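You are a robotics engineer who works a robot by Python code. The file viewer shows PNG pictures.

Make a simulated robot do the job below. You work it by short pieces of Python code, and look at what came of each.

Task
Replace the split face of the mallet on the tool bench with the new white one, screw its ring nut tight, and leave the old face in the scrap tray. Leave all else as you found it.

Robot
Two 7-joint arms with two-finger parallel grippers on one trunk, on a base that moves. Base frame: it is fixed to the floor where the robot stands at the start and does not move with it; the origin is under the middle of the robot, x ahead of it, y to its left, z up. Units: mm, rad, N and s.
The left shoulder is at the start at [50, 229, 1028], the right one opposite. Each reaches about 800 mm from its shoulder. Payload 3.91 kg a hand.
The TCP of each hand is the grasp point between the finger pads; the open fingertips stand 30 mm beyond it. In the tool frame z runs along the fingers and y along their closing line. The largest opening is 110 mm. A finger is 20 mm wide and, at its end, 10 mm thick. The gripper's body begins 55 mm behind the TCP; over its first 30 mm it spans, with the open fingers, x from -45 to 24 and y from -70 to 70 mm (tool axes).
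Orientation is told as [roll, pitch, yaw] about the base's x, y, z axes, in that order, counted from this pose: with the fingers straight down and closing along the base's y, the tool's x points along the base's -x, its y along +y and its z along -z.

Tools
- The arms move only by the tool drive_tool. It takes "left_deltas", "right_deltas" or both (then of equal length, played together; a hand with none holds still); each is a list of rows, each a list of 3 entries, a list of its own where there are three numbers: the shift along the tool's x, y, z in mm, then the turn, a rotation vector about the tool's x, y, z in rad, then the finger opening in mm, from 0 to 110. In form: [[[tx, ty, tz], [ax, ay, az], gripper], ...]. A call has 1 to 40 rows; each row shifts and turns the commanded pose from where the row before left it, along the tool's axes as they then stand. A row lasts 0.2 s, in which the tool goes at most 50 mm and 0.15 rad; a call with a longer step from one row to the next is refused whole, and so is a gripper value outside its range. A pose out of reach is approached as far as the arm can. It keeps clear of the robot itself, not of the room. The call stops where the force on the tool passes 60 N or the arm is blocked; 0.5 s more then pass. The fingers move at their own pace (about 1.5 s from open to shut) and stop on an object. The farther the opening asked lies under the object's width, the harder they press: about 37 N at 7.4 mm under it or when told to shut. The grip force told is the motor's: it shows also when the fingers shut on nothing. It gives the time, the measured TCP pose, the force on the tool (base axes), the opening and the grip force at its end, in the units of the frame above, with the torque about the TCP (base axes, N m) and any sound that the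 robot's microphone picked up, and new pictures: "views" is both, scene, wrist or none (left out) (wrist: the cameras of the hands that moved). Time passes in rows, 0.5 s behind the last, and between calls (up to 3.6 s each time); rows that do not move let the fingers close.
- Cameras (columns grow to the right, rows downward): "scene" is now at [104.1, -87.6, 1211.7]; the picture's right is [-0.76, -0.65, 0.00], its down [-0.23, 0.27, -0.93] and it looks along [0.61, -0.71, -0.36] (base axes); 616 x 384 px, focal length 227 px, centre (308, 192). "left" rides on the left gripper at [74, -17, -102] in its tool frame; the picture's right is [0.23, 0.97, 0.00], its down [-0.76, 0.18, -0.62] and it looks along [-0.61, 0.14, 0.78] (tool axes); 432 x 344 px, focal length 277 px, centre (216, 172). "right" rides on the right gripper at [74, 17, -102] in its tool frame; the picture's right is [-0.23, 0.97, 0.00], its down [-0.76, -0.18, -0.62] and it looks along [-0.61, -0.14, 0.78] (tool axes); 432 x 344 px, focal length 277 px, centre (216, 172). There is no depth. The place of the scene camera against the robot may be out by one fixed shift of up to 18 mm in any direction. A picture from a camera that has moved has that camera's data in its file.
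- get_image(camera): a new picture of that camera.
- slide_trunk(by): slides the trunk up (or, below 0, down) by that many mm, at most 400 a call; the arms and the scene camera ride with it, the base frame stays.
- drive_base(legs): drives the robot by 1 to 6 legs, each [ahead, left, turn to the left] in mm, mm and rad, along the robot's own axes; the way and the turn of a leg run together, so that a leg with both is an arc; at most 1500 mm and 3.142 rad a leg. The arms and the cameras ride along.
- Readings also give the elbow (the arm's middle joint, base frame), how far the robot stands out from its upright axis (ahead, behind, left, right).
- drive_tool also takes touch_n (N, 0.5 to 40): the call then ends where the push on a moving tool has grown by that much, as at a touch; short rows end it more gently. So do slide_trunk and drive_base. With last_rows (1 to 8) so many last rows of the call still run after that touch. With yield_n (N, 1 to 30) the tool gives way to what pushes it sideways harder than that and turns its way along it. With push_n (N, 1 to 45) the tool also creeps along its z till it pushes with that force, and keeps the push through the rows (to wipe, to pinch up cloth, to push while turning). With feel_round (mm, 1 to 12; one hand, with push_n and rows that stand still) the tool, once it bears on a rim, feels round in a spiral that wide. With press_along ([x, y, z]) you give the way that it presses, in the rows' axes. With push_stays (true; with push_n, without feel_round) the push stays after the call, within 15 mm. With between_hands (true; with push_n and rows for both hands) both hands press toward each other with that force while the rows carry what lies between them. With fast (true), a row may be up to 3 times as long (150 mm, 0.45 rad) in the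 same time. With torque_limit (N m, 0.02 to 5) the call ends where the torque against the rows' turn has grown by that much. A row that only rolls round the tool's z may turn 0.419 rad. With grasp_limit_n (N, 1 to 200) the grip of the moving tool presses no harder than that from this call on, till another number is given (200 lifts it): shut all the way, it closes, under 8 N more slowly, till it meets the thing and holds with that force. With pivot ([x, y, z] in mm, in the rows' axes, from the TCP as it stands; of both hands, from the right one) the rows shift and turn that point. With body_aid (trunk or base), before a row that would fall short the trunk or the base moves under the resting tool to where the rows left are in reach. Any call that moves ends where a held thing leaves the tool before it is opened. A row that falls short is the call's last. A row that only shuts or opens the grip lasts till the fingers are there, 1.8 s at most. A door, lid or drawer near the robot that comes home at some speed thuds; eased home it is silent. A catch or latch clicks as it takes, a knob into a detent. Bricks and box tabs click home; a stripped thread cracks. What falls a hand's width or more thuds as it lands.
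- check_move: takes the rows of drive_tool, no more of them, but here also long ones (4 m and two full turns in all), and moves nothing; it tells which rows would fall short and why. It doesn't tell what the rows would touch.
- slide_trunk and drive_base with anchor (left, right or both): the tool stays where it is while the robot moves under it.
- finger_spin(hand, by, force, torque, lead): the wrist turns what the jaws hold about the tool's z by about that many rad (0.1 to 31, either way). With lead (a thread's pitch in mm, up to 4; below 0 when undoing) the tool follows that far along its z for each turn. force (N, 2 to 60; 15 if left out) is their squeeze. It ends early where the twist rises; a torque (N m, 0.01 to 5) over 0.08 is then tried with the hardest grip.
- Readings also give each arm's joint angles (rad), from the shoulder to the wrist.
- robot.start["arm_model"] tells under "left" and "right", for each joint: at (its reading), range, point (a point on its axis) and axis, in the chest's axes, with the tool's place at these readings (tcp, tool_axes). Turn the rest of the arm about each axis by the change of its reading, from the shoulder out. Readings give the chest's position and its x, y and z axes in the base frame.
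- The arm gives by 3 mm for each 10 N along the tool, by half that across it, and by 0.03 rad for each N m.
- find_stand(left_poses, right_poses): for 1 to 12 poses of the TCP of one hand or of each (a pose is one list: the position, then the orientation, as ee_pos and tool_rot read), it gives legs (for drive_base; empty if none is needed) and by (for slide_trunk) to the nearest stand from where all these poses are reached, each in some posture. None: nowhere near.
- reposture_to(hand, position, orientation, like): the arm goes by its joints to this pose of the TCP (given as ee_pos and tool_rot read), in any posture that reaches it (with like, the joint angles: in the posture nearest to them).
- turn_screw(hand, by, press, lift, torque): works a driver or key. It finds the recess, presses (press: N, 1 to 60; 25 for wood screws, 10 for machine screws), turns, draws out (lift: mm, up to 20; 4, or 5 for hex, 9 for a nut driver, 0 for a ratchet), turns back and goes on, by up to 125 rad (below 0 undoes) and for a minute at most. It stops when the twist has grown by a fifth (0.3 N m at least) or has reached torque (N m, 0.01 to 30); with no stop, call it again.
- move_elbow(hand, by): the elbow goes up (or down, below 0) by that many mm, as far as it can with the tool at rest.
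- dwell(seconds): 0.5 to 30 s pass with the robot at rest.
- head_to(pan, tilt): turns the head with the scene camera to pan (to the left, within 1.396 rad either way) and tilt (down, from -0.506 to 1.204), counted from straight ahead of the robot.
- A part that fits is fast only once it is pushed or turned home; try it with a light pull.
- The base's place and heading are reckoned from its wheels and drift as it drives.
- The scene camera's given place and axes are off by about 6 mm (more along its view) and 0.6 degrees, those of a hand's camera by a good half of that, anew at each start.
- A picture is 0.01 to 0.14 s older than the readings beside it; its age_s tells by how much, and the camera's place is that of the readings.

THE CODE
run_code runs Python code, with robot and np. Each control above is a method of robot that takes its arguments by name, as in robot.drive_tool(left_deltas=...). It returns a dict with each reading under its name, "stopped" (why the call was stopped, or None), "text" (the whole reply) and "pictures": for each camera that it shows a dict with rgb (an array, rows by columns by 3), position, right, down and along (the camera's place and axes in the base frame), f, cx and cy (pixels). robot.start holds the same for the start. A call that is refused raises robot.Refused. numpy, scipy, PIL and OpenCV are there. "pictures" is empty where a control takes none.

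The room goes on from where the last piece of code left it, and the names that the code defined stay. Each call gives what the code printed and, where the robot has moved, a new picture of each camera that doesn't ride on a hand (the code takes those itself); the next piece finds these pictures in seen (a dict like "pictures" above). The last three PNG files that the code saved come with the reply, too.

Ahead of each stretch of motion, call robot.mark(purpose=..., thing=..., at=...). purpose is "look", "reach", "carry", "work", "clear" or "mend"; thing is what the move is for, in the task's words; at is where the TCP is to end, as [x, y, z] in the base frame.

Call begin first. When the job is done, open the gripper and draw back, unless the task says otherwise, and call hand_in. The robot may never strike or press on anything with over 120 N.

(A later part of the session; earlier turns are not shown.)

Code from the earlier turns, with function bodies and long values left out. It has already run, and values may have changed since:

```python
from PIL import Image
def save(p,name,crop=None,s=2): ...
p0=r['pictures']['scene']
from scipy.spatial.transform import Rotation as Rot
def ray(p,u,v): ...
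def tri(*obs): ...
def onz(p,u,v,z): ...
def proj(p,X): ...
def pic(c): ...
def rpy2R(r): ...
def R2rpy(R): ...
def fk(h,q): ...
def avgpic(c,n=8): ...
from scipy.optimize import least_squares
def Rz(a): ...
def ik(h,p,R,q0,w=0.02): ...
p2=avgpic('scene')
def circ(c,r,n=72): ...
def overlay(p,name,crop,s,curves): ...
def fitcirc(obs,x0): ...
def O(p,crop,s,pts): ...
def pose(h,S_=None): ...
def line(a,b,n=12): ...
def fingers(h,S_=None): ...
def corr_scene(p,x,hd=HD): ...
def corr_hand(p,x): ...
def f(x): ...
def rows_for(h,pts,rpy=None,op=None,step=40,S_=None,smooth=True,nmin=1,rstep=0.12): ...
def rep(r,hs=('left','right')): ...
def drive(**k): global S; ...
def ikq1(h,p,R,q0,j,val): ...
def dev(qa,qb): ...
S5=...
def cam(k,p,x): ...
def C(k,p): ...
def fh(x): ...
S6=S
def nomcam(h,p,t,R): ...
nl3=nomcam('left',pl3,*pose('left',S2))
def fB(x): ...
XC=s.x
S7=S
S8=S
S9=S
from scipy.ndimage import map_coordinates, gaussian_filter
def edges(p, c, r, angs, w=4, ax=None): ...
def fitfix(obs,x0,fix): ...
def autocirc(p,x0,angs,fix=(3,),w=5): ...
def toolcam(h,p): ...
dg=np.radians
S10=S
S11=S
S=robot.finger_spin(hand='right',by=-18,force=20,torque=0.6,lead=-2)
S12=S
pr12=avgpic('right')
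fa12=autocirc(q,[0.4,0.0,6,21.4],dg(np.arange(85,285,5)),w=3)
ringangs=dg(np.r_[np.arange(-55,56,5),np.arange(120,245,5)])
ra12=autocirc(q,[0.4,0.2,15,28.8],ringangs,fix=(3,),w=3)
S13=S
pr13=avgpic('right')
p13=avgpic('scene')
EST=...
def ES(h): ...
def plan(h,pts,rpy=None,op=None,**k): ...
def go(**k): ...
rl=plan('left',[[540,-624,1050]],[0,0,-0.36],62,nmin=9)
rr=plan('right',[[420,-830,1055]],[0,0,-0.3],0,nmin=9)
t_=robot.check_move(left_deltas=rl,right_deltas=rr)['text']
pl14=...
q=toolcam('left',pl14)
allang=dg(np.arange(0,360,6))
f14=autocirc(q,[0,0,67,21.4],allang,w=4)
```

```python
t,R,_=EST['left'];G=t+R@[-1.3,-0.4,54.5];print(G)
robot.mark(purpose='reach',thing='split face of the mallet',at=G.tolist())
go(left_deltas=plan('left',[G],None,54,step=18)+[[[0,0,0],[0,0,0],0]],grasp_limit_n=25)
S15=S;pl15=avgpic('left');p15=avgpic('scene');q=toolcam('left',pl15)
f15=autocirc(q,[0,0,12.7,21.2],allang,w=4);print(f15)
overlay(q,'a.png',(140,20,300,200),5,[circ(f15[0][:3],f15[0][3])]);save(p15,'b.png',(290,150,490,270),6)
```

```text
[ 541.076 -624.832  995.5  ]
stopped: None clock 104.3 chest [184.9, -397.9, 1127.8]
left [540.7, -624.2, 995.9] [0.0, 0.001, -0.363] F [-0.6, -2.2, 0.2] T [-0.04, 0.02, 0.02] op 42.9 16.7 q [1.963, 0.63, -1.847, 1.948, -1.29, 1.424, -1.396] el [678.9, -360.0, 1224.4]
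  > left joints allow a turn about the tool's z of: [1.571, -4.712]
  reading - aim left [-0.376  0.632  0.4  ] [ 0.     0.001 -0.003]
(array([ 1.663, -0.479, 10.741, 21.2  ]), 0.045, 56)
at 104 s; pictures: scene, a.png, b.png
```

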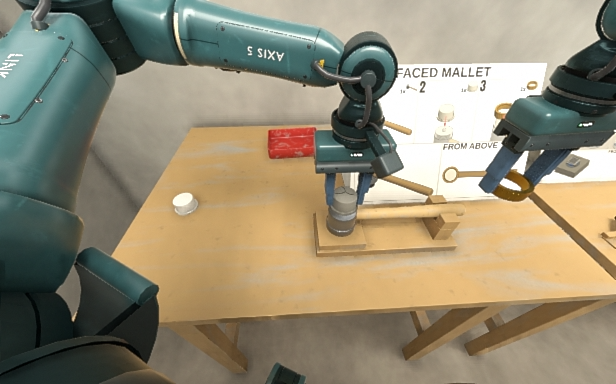

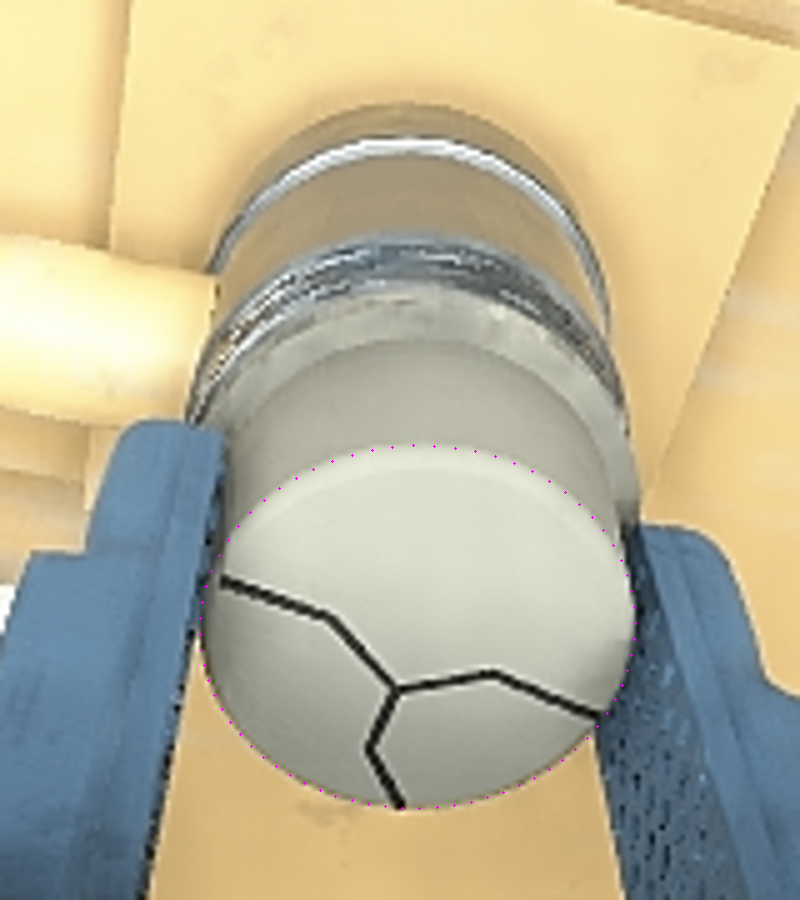

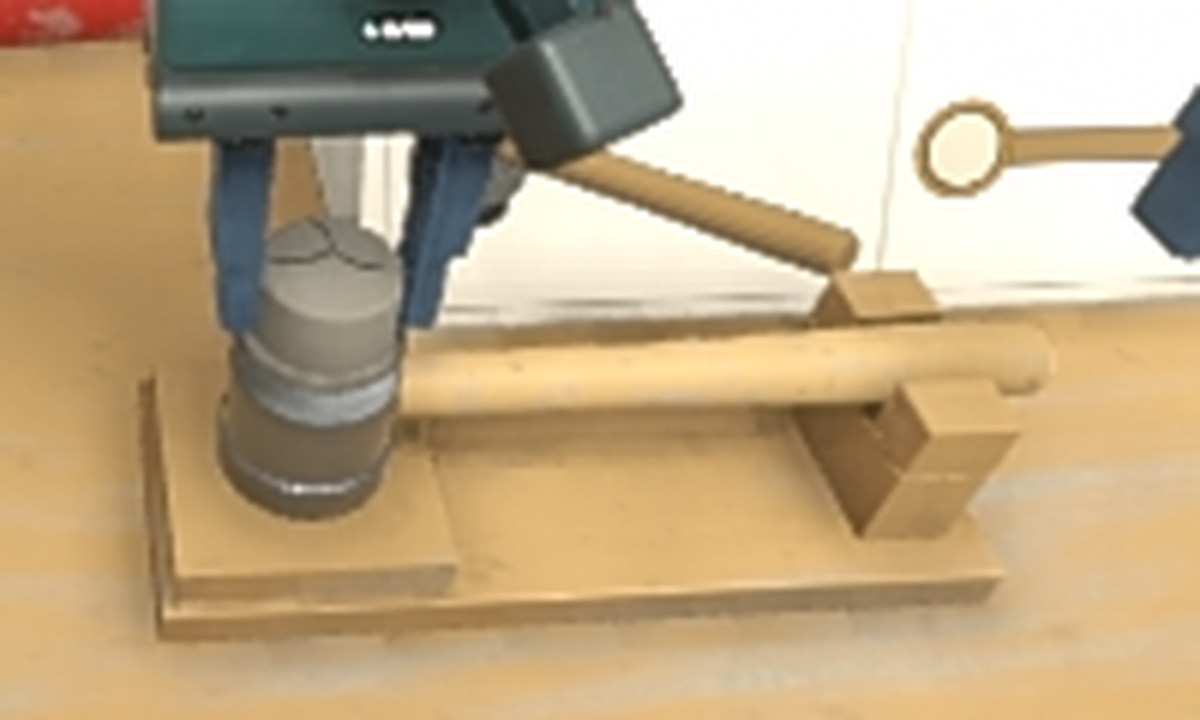

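```python
GRIP=[EST['left'][0].copy(),EST['left'][1].copy()]
robot.mark(purpose='carry',thing='old split face to the scrap tray',at=[885,-632,910])
go(left_deltas=[[[0,0,-d_],[0,0,0],0] for d_ in (2,4,6,9,14)])
S16=S;pl16=avgpic('left');p16=avgpic('scene');q=toolcam('left',pl16)
f16=autocirc(q,f15[0],allang,w=3);print(f16)
overlay(q,'a.png',(140,20,300,200),5,[circ(f16[0][:3],f16[0][3])]);save(p16,'b.png',(290,150,490,270),6)
b=C('s',p2)
print('tray bottom',[onz(b,160+u/7,110+v/7,864) for u,v in [(772,341),(1128,320)]])
for z in (890,895): print(z,[onz(b,160+u/7,110+v/7,z) for u,v in [(757,277),(1135,255),(757,141),(1090,120)]])
print('white',onz(b,160+183/7,110+672/7,866), onz(C('l',nl3),559/2,268/2,866))
print('card TL',tri((b,882/2.5,161/2.5),(corr_scene(p0,XC[:6],0),295,129)), onz(b,845/2.5,395/2.5,864))
```

```text
stopped: None clock 105.7 chest [185.0, -397.6, 1127.8]
left [541.6, -626.3, 1030.6] [-0.002, -0.001, -0.362] F [-0.1, -0.2, -0.5] T [0.0, 0.0, 0.03] op 42.8 22.1 q [2.012, 0.63, -1.794, 1.916, -1.223, 1.496, -1.419] el [674.0, -355.4, 1234.4]
  > left joints allow a turn about the tool's z of: [1.571, -4.712]
  reading - aim left [ 0.524 -1.468  0.1  ] [-0.002 -0.    -0.002]
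(array([ 1.734, -0.52 , 10.627, 21.2  ]), 0.053, 57)
tray bottom [array([ 856.208, -566.   ,  864.   ]), array([ 811.077, -710.958,  864.   ])]
890 [array([ 866.095, -565.571,  890.   ]), array([ 819.547, -717.091,  890.   ]), array([ 974.821, -596.431,  890.   ]), array([ 932.152, -747.326,  890.   ])]
895 [array([ 858.591, -564.077,  895.   ]), array([ 812.669, -713.56 ,  895.   ]), array([ 965.856, -594.522,  895.   ]), array([ 923.76 , -743.388,  895.   ])]
white [ 749.755 -330.568  866.   ] [ 752.978 -334.437  866.   ]
card TL (array([ 750.103, -743.029, 1122.981]), [0.2, 0.2]) [ 780.992 -752.029  864.   ]
at 106 s; pictures: scene, a.png, b.png
```

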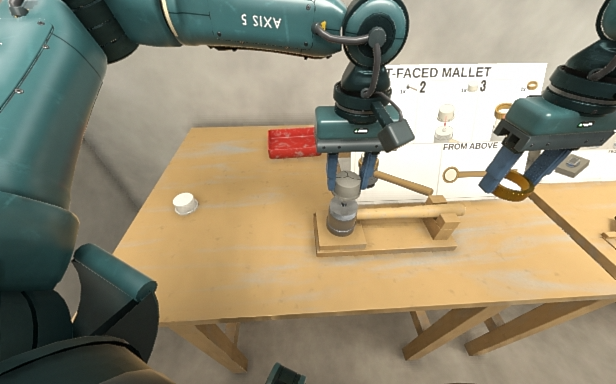

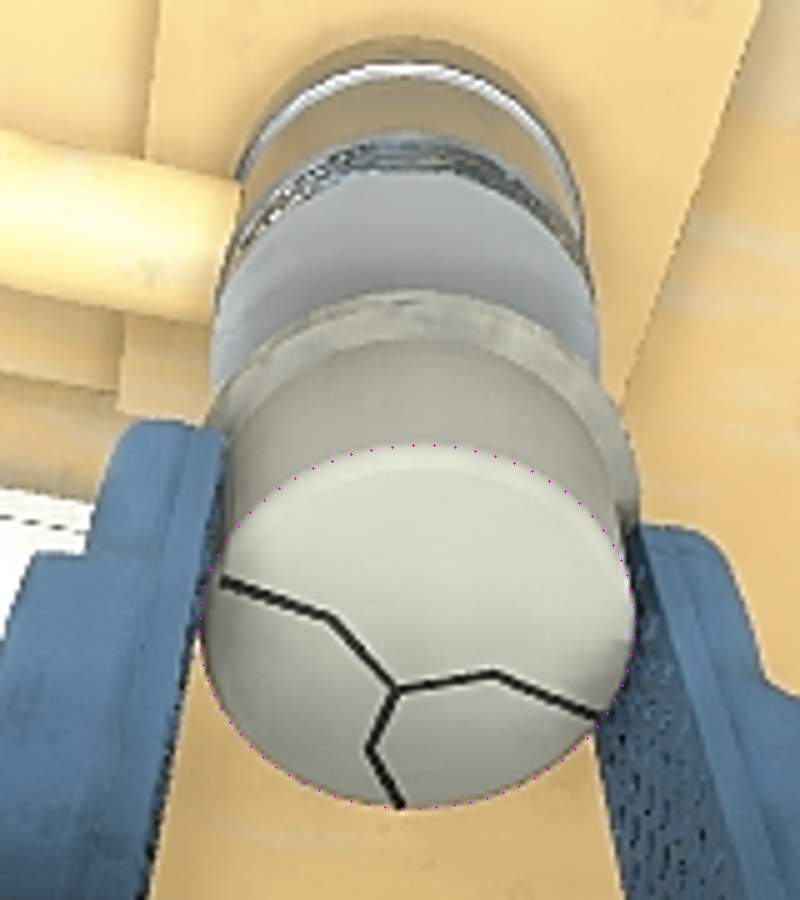

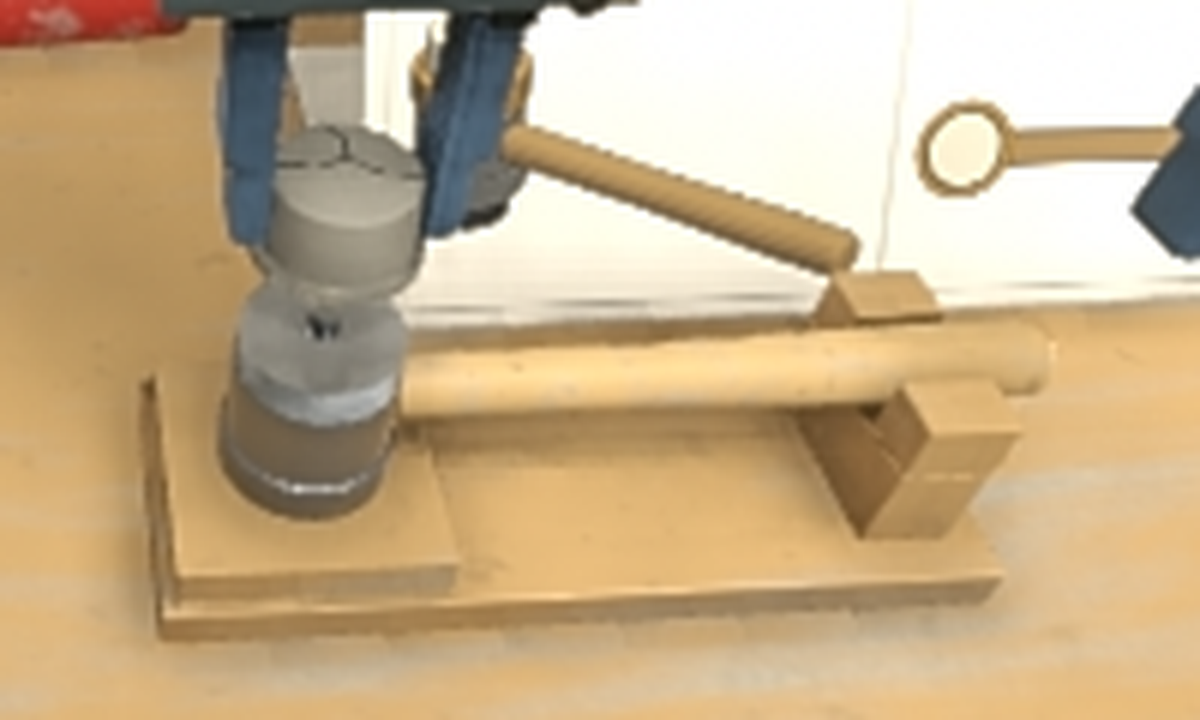

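```python
for pit in (-0.1,-0.15,-0.2,-0.25,-0.3,-0.35):
    rl=plan('left',[[680,-545,1040],[888,-630,958]],[0,pit,-0.36],0)
    Rt=rpy2R([0,pit,-0.36])
    t_=robot.check_move(left_deltas=rl+[[(Rt.T@[6,-3,-58]).tolist(),[0,0,0],0]])['text'];print(pit,t_)
    if 'every row' in t_:break
if 'every row' in t_:
    go(left_deltas=rl)
    S17=S;pl17=avgpic('left');p17=avgpic('scene');save(pl17,'a.png',None,2.5)
    print(autocirc(toolcam('left',pl17),f16[0],allang,w=3))
```

```text
-0.1 every row is in reach
stopped: None clock 108.7 chest [185.0, -397.5, 1127.0]
left [889.8, -629.7, 957.0] [-0.003, -0.097, -0.36] F [-0.1, 0.1, 0.3] T [0.02, 0.02, 0.02] op 42.8 21.9 q [1.695, 0.562, -1.852, 0.668, -1.389, 1.44, -2.553] el [681.7, -391.0, 1155.0]
  > left joints allow a turn about the tool's z of: [0.349, -5.585]
  reading - aim left [ 1.8  0.3 -1. ] [-0.002  0.004 -0.   ]
(array([ 1.691, -0.61 , 10.623, 21.2  ]), 0.136, 57)
at 109 s; pictures: scene, a.png
```

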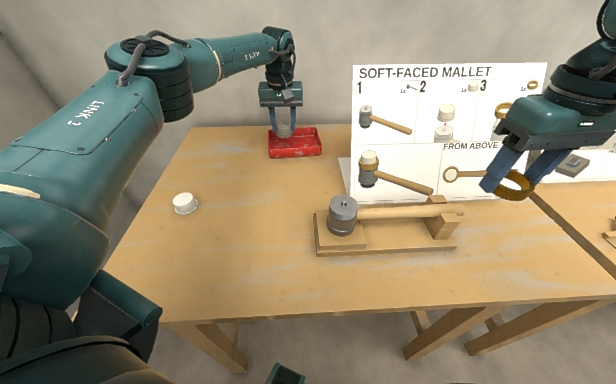

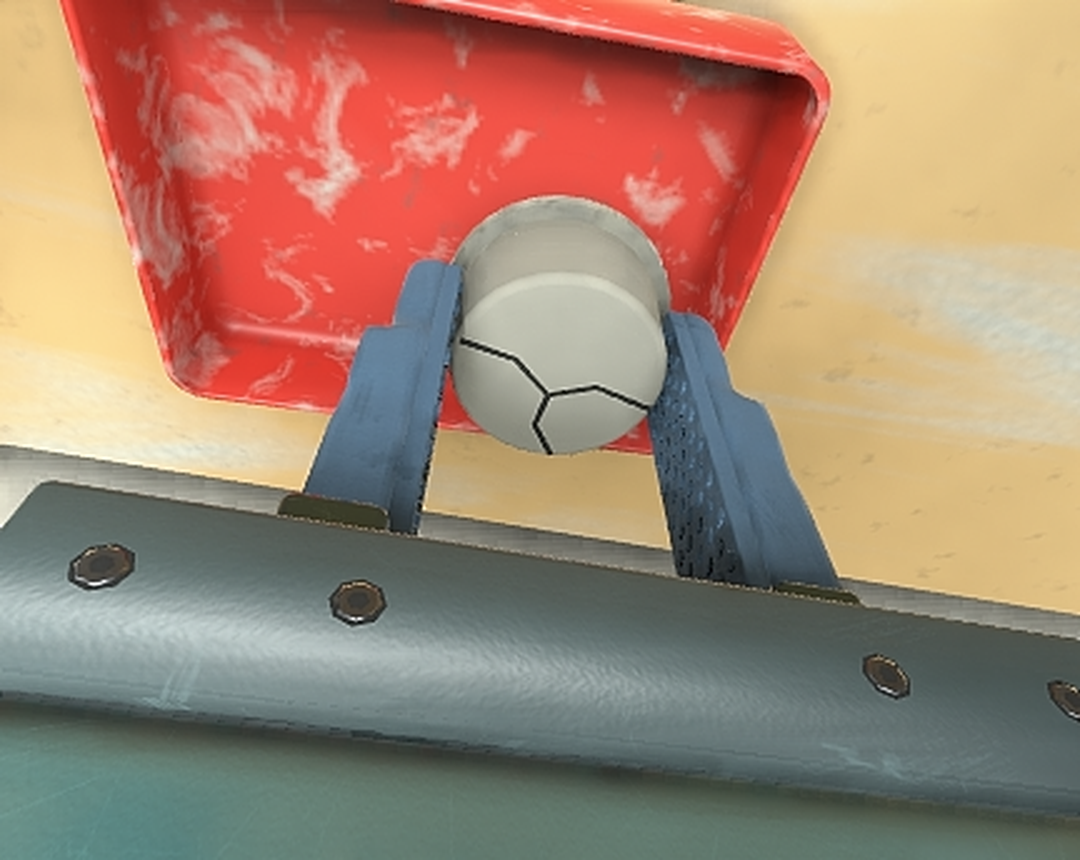

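```python
def wcam(h,p,t=None,R=None): return C(h[0],nomcam(h,p,EST[h][0] if t is None else t,EST[h][1] if R is None else R))
c17=wcam('left',pl17)
print(tri((c17,838/2.5,72/2.5),(b,160+757/7,110+277/7)),tri((c17,172/2.5,396/2.5),(b,160+1090/7,110+120/7)))
for u,v in [(838,72),(172,396),(400,0),(740,340),(640,453)]:
    X=onz(c17,u/2.5,v/2.5,896);print(X,Rz(-0.36).T@(X-EST['left'][0]))
```

```text
(array([ 857.71 , -565.92 ,  893.975]), [2.3, 2.3]) (array([ 919.572, -744.447,  900.563]), [4.3, 4.3])
[ 855.667 -568.718  896.   ] [-51.848  45.963 -62.   ]
[ 925.83  -754.021  896.   ] [  79.094 -102.744  -62.   ]
[ 831.642 -655.69   896.   ] [-43.695 -43.897 -62.   ]
[ 923.468 -583.947  896.   ] [ 16.971  55.595 -62.   ]
[ 966.131 -612.778  896.   ] [ 67.056  43.642 -62.   ]
at 109 s; pictures: none, as the robot has not moved
```

```python
T=EST['left'][0]+Rz(-0.36)@[1,-12,0];T[2]=918
robot.mark(purpose='carry',thing='old split face to the scrap tray',at=[T[0],T[1],907])
go(left_deltas=plan('left',[T],None,0,step=18))
T[2]=896
go(left_deltas=plan('left',[T],None,0,step=2,smooth=False),touch_n=2.5)
S18=S;pl18=avgpic('left');save(pl18,'a.png',None,2.5)
```

```text
stopped: None clock 109.6 chest [185.1, -397.7, 1127.0]
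left [885.6, -643.3, 916.3] [-0.004, -0.098, -0.357] F [-0.5, -0.2, 0.4] T [0.0, -0.02, -0.03] op 42.8 21.7 q [1.616, 0.515, -1.847, 0.614, -1.393, 1.375, -2.553] el [676.5, -405.5, 1137.0]
  > left joints allow a turn about the tool's z of: [0.349, -5.585]
  reading - aim left [ 0.891 -1.717 -1.7  ] [-0.003  0.003  0.003]
stopped: stopped in row 9 (left hand): the force on the tool changed by as much as was asked; the commanded pose now lies on the row's line, as far along as the tool got clock 111.9 chest [185.0, -397.6, 1127.0]
left [884.5, -642.1, 905.1] [-0.004, -0.098, -0.359] F [-0.3, -0.1, 1.1] T [0.03, 0.03, 0.0] op 42.8 22.0 q [1.597, 0.513, -1.845, 0.614, -1.395, 1.358, -2.552] el [672.7, -403.4, 1129.0]
  > left joints allow a turn about the tool's z of: [0.349, -5.585]
  > stopped in row 9 (left hand): the force on the tool changed by as much as was asked; the commanded pose now lies on the row's line, as far along as the tool got
  reading - aim left [-0.209 -0.517  9.1  ] [-0.003  0.003  0.001]
at 112 s; pictures: scene, a.png
```

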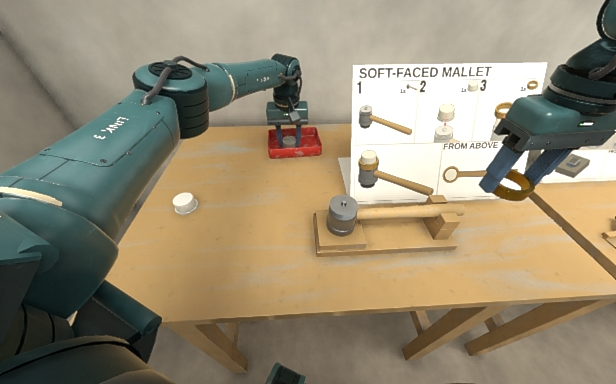

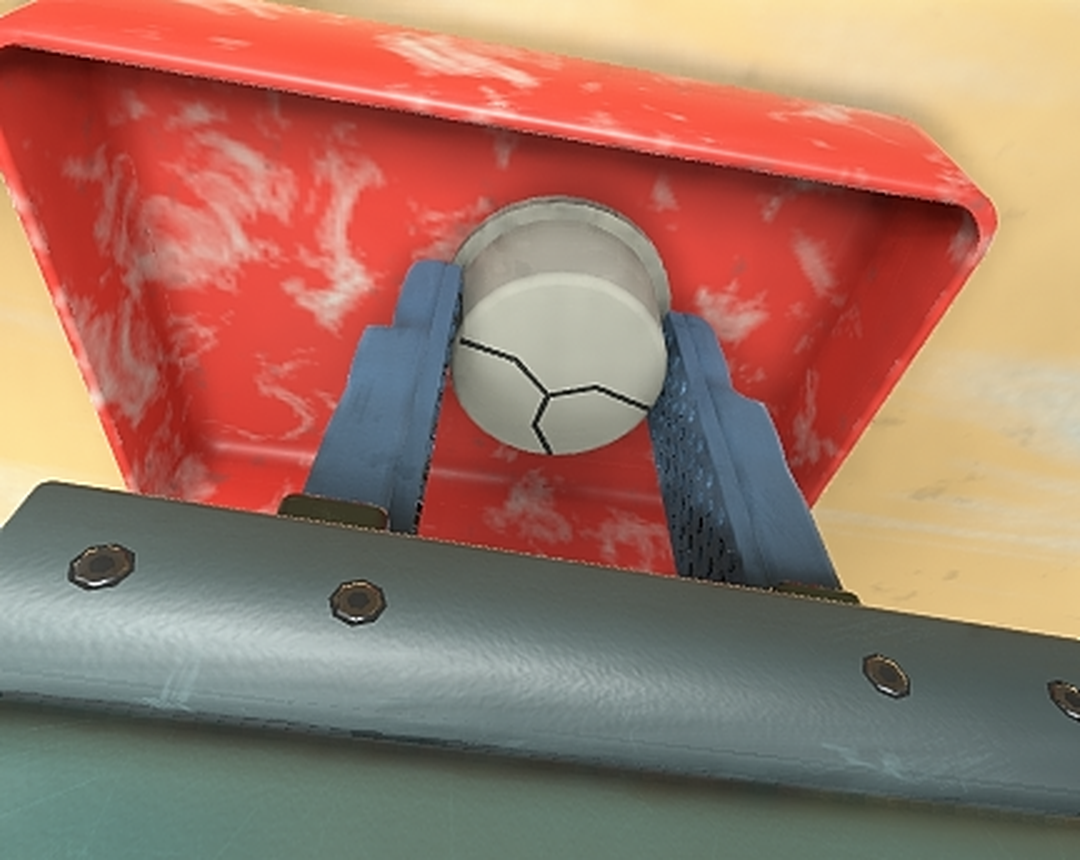

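```python
t=EST['left'][0]
robot.mark(purpose='clear',thing='old split face in the scrap tray',at=t.tolist())
go(left_deltas=[[[0,0,0],[0,0,0],62]])
pl19=pic('left');save(pl19,'b.png',None,1.5)
robot.mark(purpose='reach',thing='new white face',at=[752,-333,957])
go(left_deltas=plan('left',[t+[0,0,35],t+[-3,5,80],[780,-400,985],[752,-333,957]],[0,0,-0.36],62))
S20=S;pl20=avgpic('left');p20=avgpic('scene');q=toolcam('left',pl20)
f20=autocirc(q,[0,0,67,21.16],allang,w=5);print(f20)
overlay(q,'a.png',(170,20,270,140),8,[circ(f20[0][:3],f20[0][3])])
```

```text
stopped: None clock 112.7 chest [185.0, -397.6, 1127.0]
left [884.5, -642.1, 905.0] [-0.004, -0.098, -0.359] F [1.2, -0.4, -0.5] T [-0.02, 0.03, 0.02] op 62.0 0.1 q [1.597, 0.513, -1.845, 0.614, -1.395, 1.358, -2.552] el [672.7, -403.4, 1129.0]
  > left_mean force: [0.26, 0.07, 0.14]
  > right_mean force: [-0.22, -0.16, -0.71]
  > left joints allow a turn about the tool's z of: [0.349, -5.585]
  reading - aim left [ 0.   0.  -0.1] [0. 0. 0.]
stopped: None clock 115.8 chest [184.0, -396.5, 1127.1]
left [751.6, -332.2, 958.1] [0.006, 0.002, -0.362] F [0.1, -0.3, 0.0] T [0.02, 0.02, -0.02] op 62.0 0.0 q [1.93, 1.696, -1.824, 1.997, -1.573, 1.689, -2.339] el [613.6, -66.7, 1114.0]
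  > left joints allow a turn about the tool's z of: [0.524, -5.236]
  reading - aim left [-0.4  0.8  1.1] [ 0.006 -0.    -0.002]
(array([ 5.871, -2.26 , 57.363, 21.16 ]), 0.321, 47)
at 116 s; pictures: scene, b.png, a.png
```

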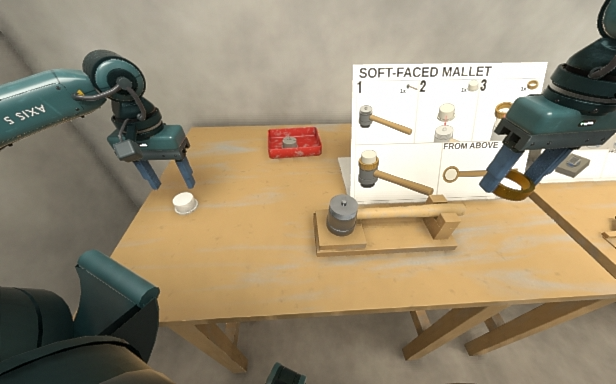

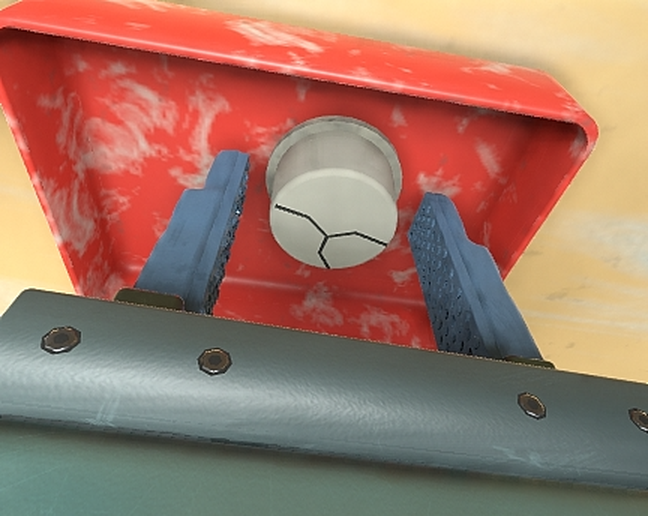

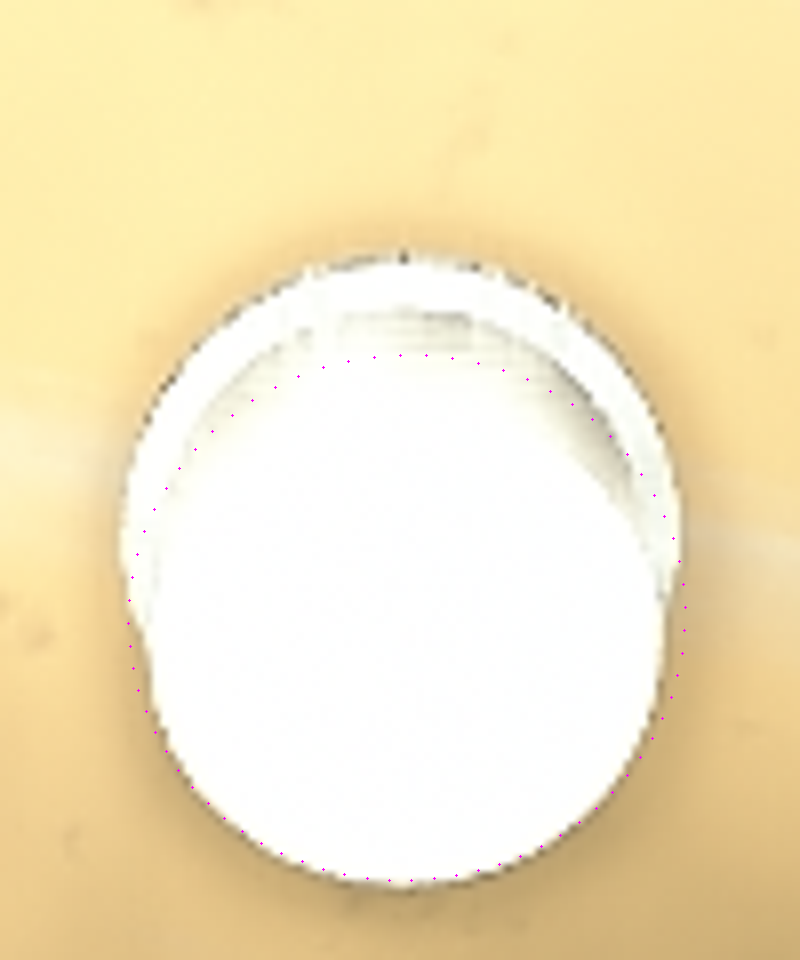

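```python
q17=toolcam('left',pl17)
t17=autocirc(q17,[0.3,-0.3,12.7,21.5],dg(np.arange(115,240,5)),w=2,fix=(2,));print(t17)
print(autocirc(q17,[0.3,-0.3,36,25],dg(np.arange(-60,80,5)),w=2,fix=(0,)))
def fitface(q,x0,hf=24,rt_=21.4,rf=25.0,fa=np.arange(-85,86,5),ta=np.arange(100,255,5),fixz=False):
    x=np.array(x0,float)
    for w in (3,2,1.5):
        e1=edges(q,x,rt_,dg(ta),w);e2=edges(q,x+[0,0,hf],rf,dg(fa),w)
        f=lambda x:[np.linalg.norm(onz(p,u,v,x[2])[:2]-x[:2])-rt_ for p,u,v in e1]+[np.linalg.norm(onz(p,u,v,x[2]+hf)[:2]-x[:2])-rf for p,u,v in e2]+[100*fixz*(x[2]-x0[2])]
        s=least_squares(f,x,loss='soft_l1',f_scale=0.15);x=s.x
    return x,np.median(np.abs(s.fun))
print(fitface(q17,[0,0,12.7],fa=np.arange(-60,80,5),ta=np.arange(115,240,5)))
q=toolcam('left',pl20);w20=fitface(q,[-1,-0.5,69]);print(w20)
for z in (67,69,71): print(fitface(q,[-1,-0.5,z],fixz=True))
overlay(q,'a.png',(170,20,270,140),8,[circ(w20[0],21.4),circ(w20[0]+[0,0,24],25)])
uv=proj(q,w20[0]+[0,0,24]);c20=wcam('left',pl20,*pose('left',S20))
print(tri((c20,*uv),(C('l',nl3),559/2,268/2)),tri((c20,*uv),(b,160+183/7,110+672/7)))
```

```text
(array([-0.775, -0.031, 12.7  , 20.717]), 0.093, 24)
(array([ 0.3  , -0.27 , 38.787, 25.964]), 0.054, 28)
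(array([ 3.261, -1.103,  8.979]), np.float64(0.12151739863807087))
(array([-2.226, -0.244, 71.28 ]), np.float64(0.07103837271657198))
(array([-0.393, -0.742, 67.   ]), np.float64(0.6044376291802429))
(array([-1.219, -0.436, 69.   ]), np.float64(0.3195474220425645))
(array([-2.1  , -0.281, 71.   ]), np.float64(0.07576440717178912))
(array([ 754.394, -333.26 ,  862.586]), [0.9, 0.9]) (array([ 752.14 , -331.306,  864.689]), [1.4, 1.4])
at 116 s; pictures: a.png
```

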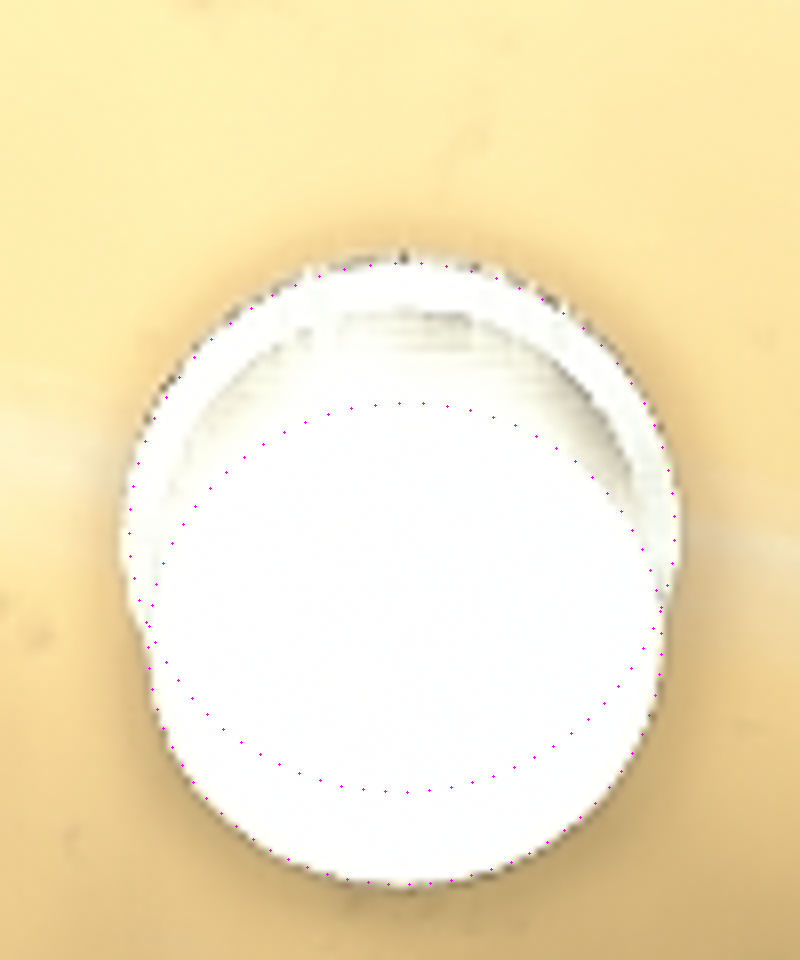

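```python
t,R,_=EST['left'];G=t+R@[-1.0,-0.5,56.5]
robot.mark(purpose='reach',thing='new white face',at=G.tolist())
go(left_deltas=plan('left',[G],None,54,step=18)+[[[0,0,0],[0,0,0],0]])
S21=S;pl21=avgpic('left')
Image.fromarray(np.hstack([pl17['rgb'][50:200,150:300],pl21['rgb'][50:200,150:300]])).resize((1500,750),Image.BICUBIC).save('a.png')
```

```text
stopped: None clock 117.7 chest [184.0, -396.4, 1127.1]
left [752.5, -331.0, 900.1] [0.007, 0.004, -0.362] F [-0.1, 1.0, 0.2] T [0.0, -0.02, 0.0] op 42.1 21.6 q [1.813, 1.689, -1.913, 1.984, -1.642, 1.497, -2.342] el [613.7, -69.7, 1116.0]
  > left joints allow a turn about the tool's z of: [0.524, -5.236]
  reading - aim left [-0.26  2.82 -0.4 ] [ 0.008  0.001 -0.002]
at 118 s; pictures: scene, a.png
```

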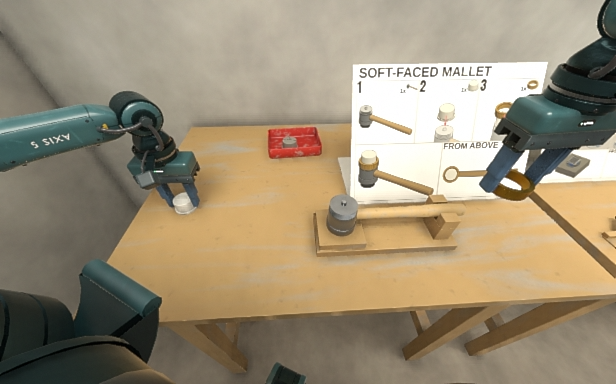

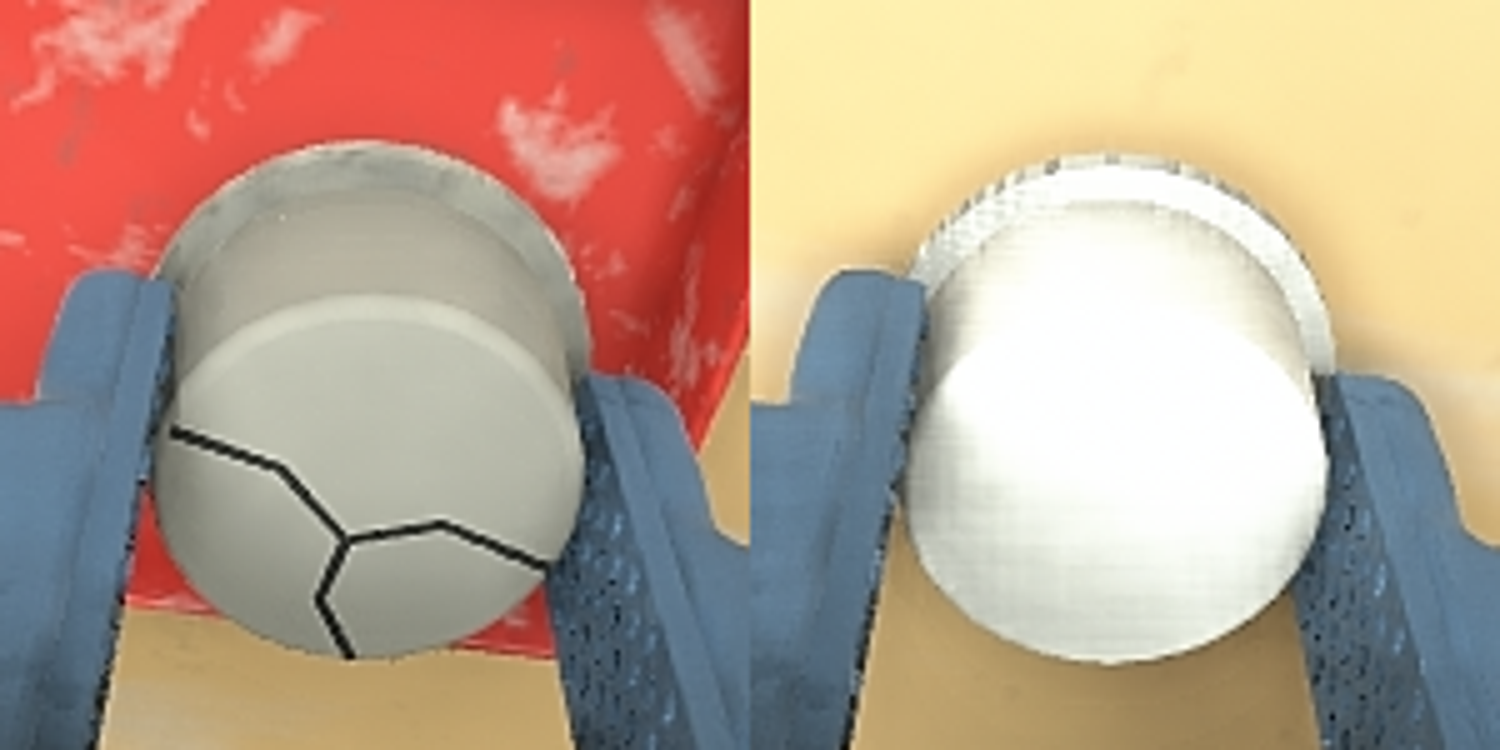

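```python
t=EST['left'][0];Gt,GR=GRIP;T=Gt+GR@[0.8,0,-35]
robot.mark(purpose='carry',thing='new white face onto the mallet',at=Gt.tolist())
go(left_deltas=plan('left',[t+[0,0,60],[600,-540,1045],T],GR,0))
S22=S;pl22=avgpic('left');p22=avgpic('scene')
Image.fromarray(np.hstack([pl16['rgb'][10:200,150:300],pl22['rgb'][10:200,150:300]])).resize((1500,950),Image.BICUBIC).save('a.png')
Image.fromarray(np.hstack([p16['rgb'][160:245,315:375],p22['rgb'][160:245,315:375]])).resize((1320,935),Image.BICUBIC).save('b.png')
for p in (pl16,pl22):
    q=toolcam('left',p)
    print('head top',autocirc(q,[0,0,74,25.5],dg(np.arange(-85,70,4)),w=4,fix=(2,)),'flange',autocirc(q,[0,0,38.5,25.9],dg(np.arange(-60,80,4)),w=3,fix=(2,)),'top',autocirc(q,[0,0,12.7,21.2],dg(np.arange(110,245,4)),w=3,fix=(2,3)))
```

```text
stopped: None clock 121.0 chest [185.1, -396.6, 1128.4]
left [539.3, -625.8, 1028.7] [0.003, 0.0, -0.358] F [-0.4, -0.9, -0.6] T [0.01, 0.0, 0.01] op 42.1 21.3 q [1.969, 0.63, -1.749, 1.915, -1.248, 1.525, -1.398] el [674.8, -356.8, 1228.2]
  > left joints allow a turn about the tool's z of: [1.571, -4.712]
  reading - aim left [-1.027 -1.25  -1.8  ] [ 0.003 -0.001  0.002]
head top (array([ 1.814, -1.166, 74.   , 26.227]), 0.192, 38) flange (array([ 1.572,  0.233, 38.5  , 24.728]), 0.245, 34) top (array([-0.121, -0.086, 12.7  , 21.2  ]), 0.071, 34)
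head top (array([-0.278,  0.316, 74.   , 26.441]), 0.092, 37) flange (array([-0.333, -0.597, 38.5  , 25.389]), 0.059, 35) top (array([-0.446, -0.487, 12.7  , 21.2  ]), 0.129, 34)
at 121 s; pictures: scene, a.png, b.png
```

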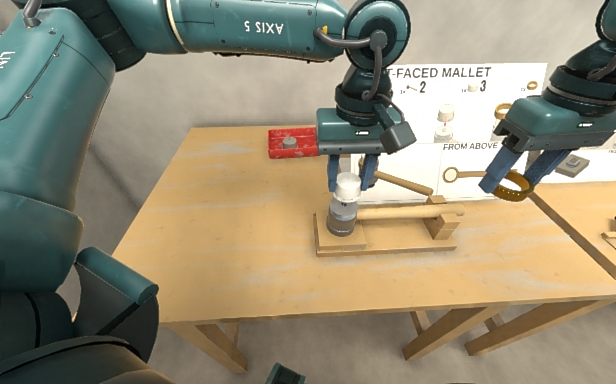

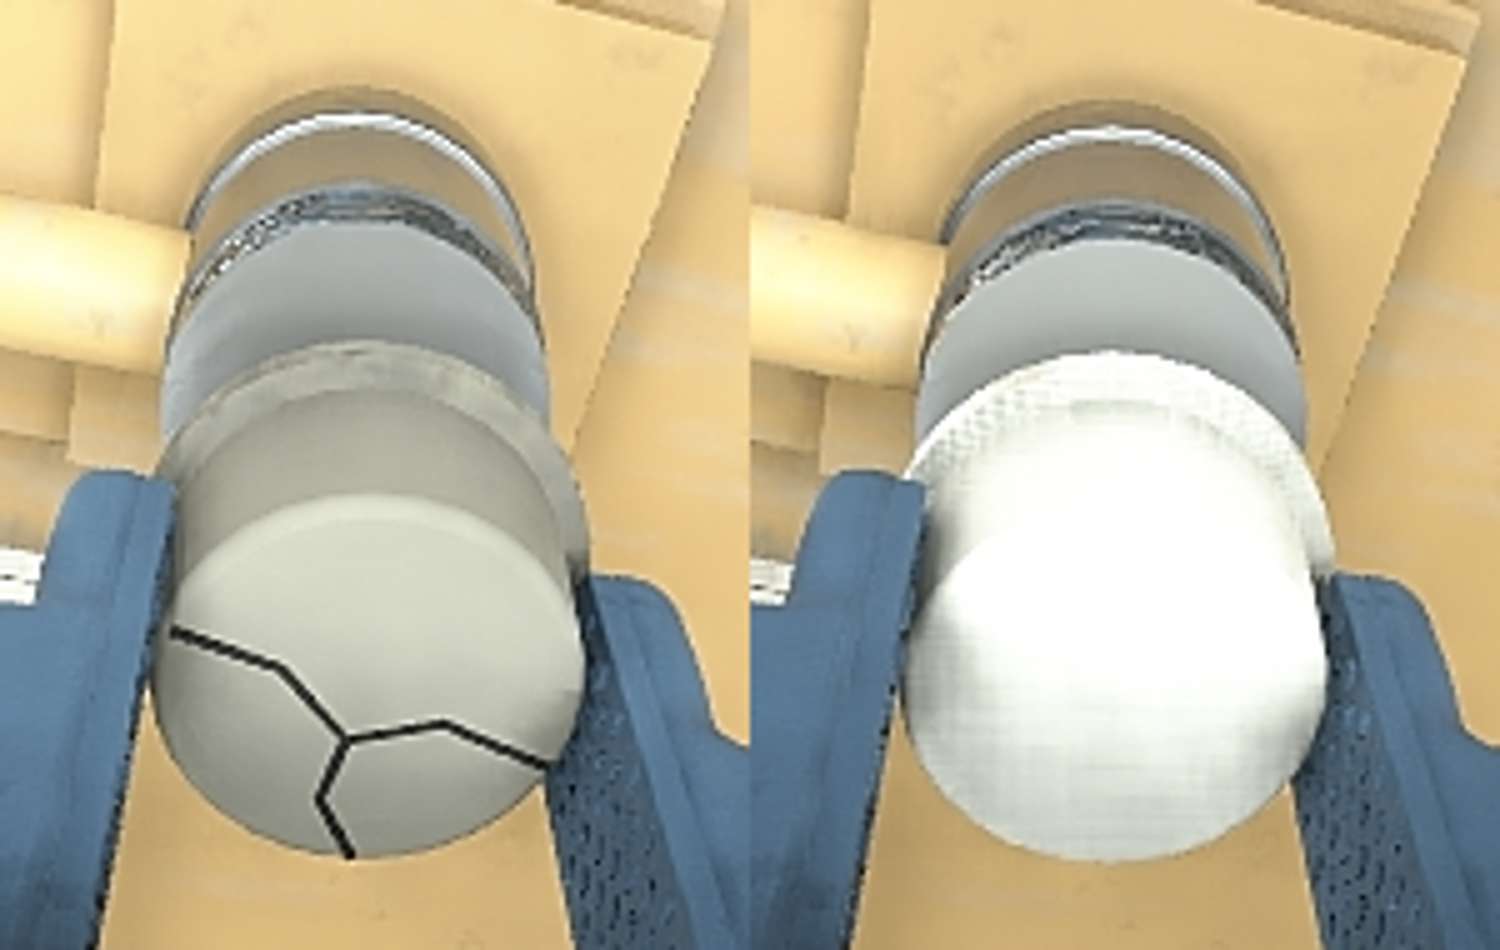

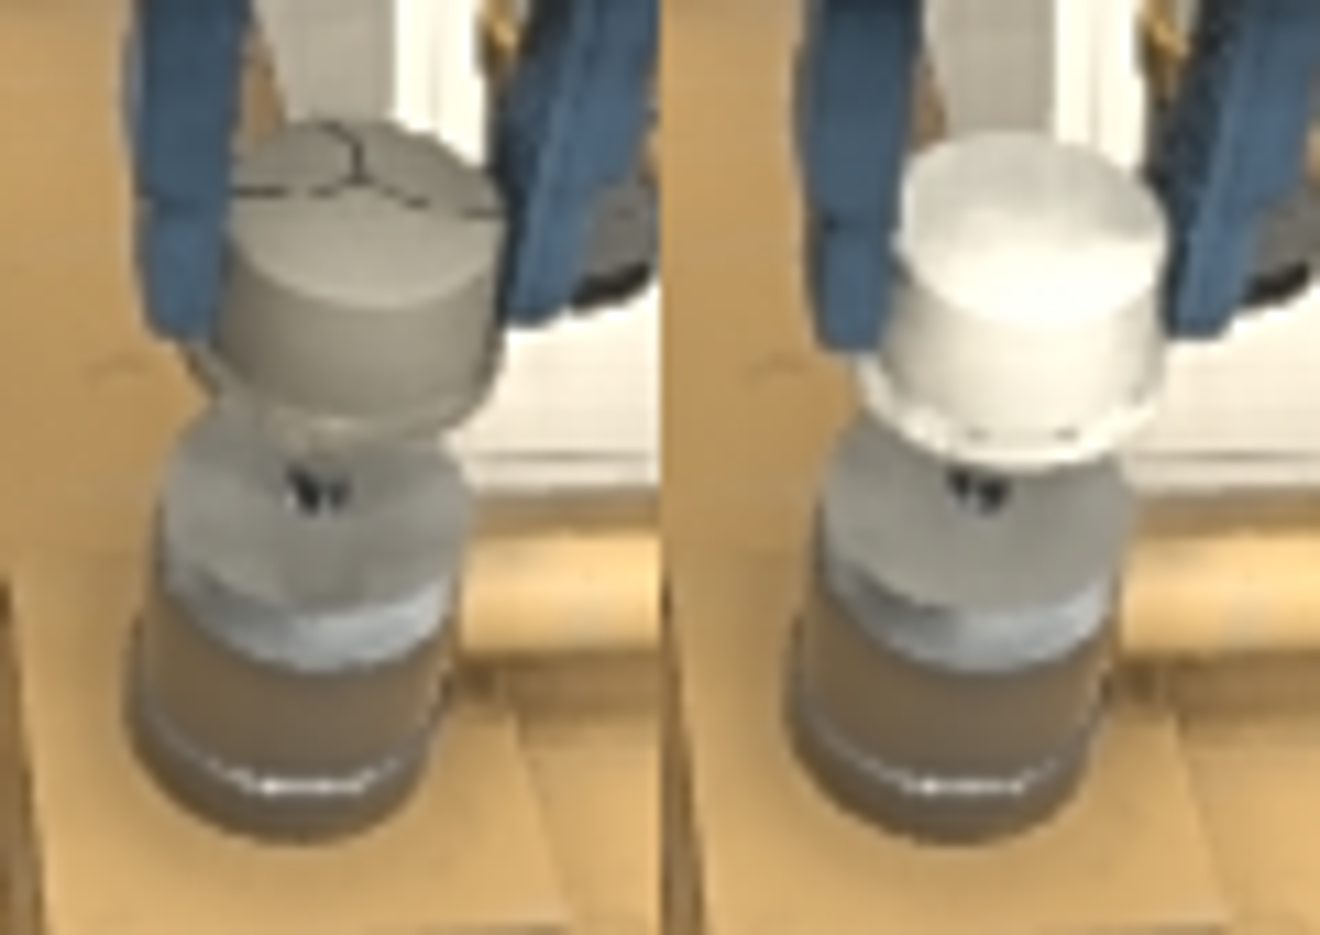

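```python
import cv2
def register(h,pa,pb,pts,win=21):
    ga=cv2.GaussianBlur(cv2.cvtColor(pa['rgb'],cv2.COLOR_RGB2GRAY),(0,0),0.8).astype(np.float32);gb=cv2.GaussianBlur(cv2.cvtColor(pb['rgb'],cv2.COLOR_RGB2GRAY),(0,0),0.8).astype(np.float32)
    q=toolcam(h,pa);items=[]
    for (u0,v0,u1,v1),z in pts:
        U,V=np.meshgrid(np.arange(u0,u1)+.5,np.arange(v0,v1)+.5);X=np.array([onz(q,u,v,z) for u,v in zip(U.ravel(),V.ravel())]);a=ga[v0:v1,u0:u1].ravel();items.append((X,(a-a.mean())/a.std()))
    def f(x):
        res=[]
        for X,a in items:
            uv=proj(q,Rot.from_rotvec(x[3:]/1000).apply(X)+x[:3]);g=map_coordinates(gb.astype(float),[uv[:,1]-.5,uv[:,0]-.5],order=1,mode='nearest');res.append(((g-g.mean())/g.std()-a)*2)
        return np.concatenate(res+[x[3:]/4])
    s=least_squares(f,np.zeros(6)+1e-3,diff_step=None,x_scale=1.0);return s.x,np.sqrt(np.mean(s.fun**2))/2
zb=1030.5-893;zh=1030.5-953
x,e_=register('left',pl16,pl22,[((190,46,255,72),zh),((275,12,296,35),zb),((160,90,178,103),zb),((152,42,176,86),1030.5-930),((195,26,250,42),1030.5-905)]);print(x,e_)
print('shift at head centre',Rot.from_rotvec(x[3:]/1000).apply([0,0,70])+x[:3]-[0,0,70])
```

```text
[-2.142  1.686 -0.305  5.148  5.518 11.804] 0.35909908189426365
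shift at head centre [-1.754  1.328 -0.307]
at 121 s; pictures: none, as the robot has not moved
```

```python
t,R,_=EST['left']
robot.mark(purpose='carry',thing='new white face onto the mallet',at=(t+R@[-0.9,1.0,35]).tolist())
go(left_deltas=[[[-0.5,0.6,7],[0,0,0],0],[[-0.4,0.4,7],[0,0,0],0],[[0,0,5],[0,0,0],0]]+[[[0,0,2],[0,0,0],0]]*11,touch_n=5)
S23=S;pl23=avgpic('left');p23=avgpic('scene')
Image.fromarray(np.hstack([pl15['rgb'][10:200,150:300],pl23['rgb'][10:200,150:300]])).resize((1500,950),Image.BICUBIC).save('a.png')
Image.fromarray(np.hstack([p15['rgb'][160:245,315:375],p23['rgb'][160:245,315:375]])).resize((1320,935),Image.BICUBIC).save('b.png')
```

```text
stopped: stopped in row 9 (left hand): the force on the tool changed by as much as was asked; the commanded pose now lies on the row's line, as far along as the tool got clock 123.5 chest [185.0, -396.7, 1128.4]
left [541.0, -623.4, 1003.2] [0.003, 0.0, -0.358] F [-0.1, 1.0, 0.4] T [0.03, 0.01, 0.0] op 42.1 21.5 q [1.923, 0.642, -1.773, 1.943, -1.302, 1.485, -1.386] el [677.1, -358.4, 1214.0]
  > left joints allow a turn about the tool's z of: [1.571, -4.712]
  > stopped in row 9 (left hand): the force on the tool changed by as much as was asked; the commanded pose now lies on the row's line, as far along as the tool got
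  reading - aim left [-0.522  0.532 13.7  ] [ 0.003 -0.001  0.002]
at 123 s; pictures: scene, a.png, b.png
```

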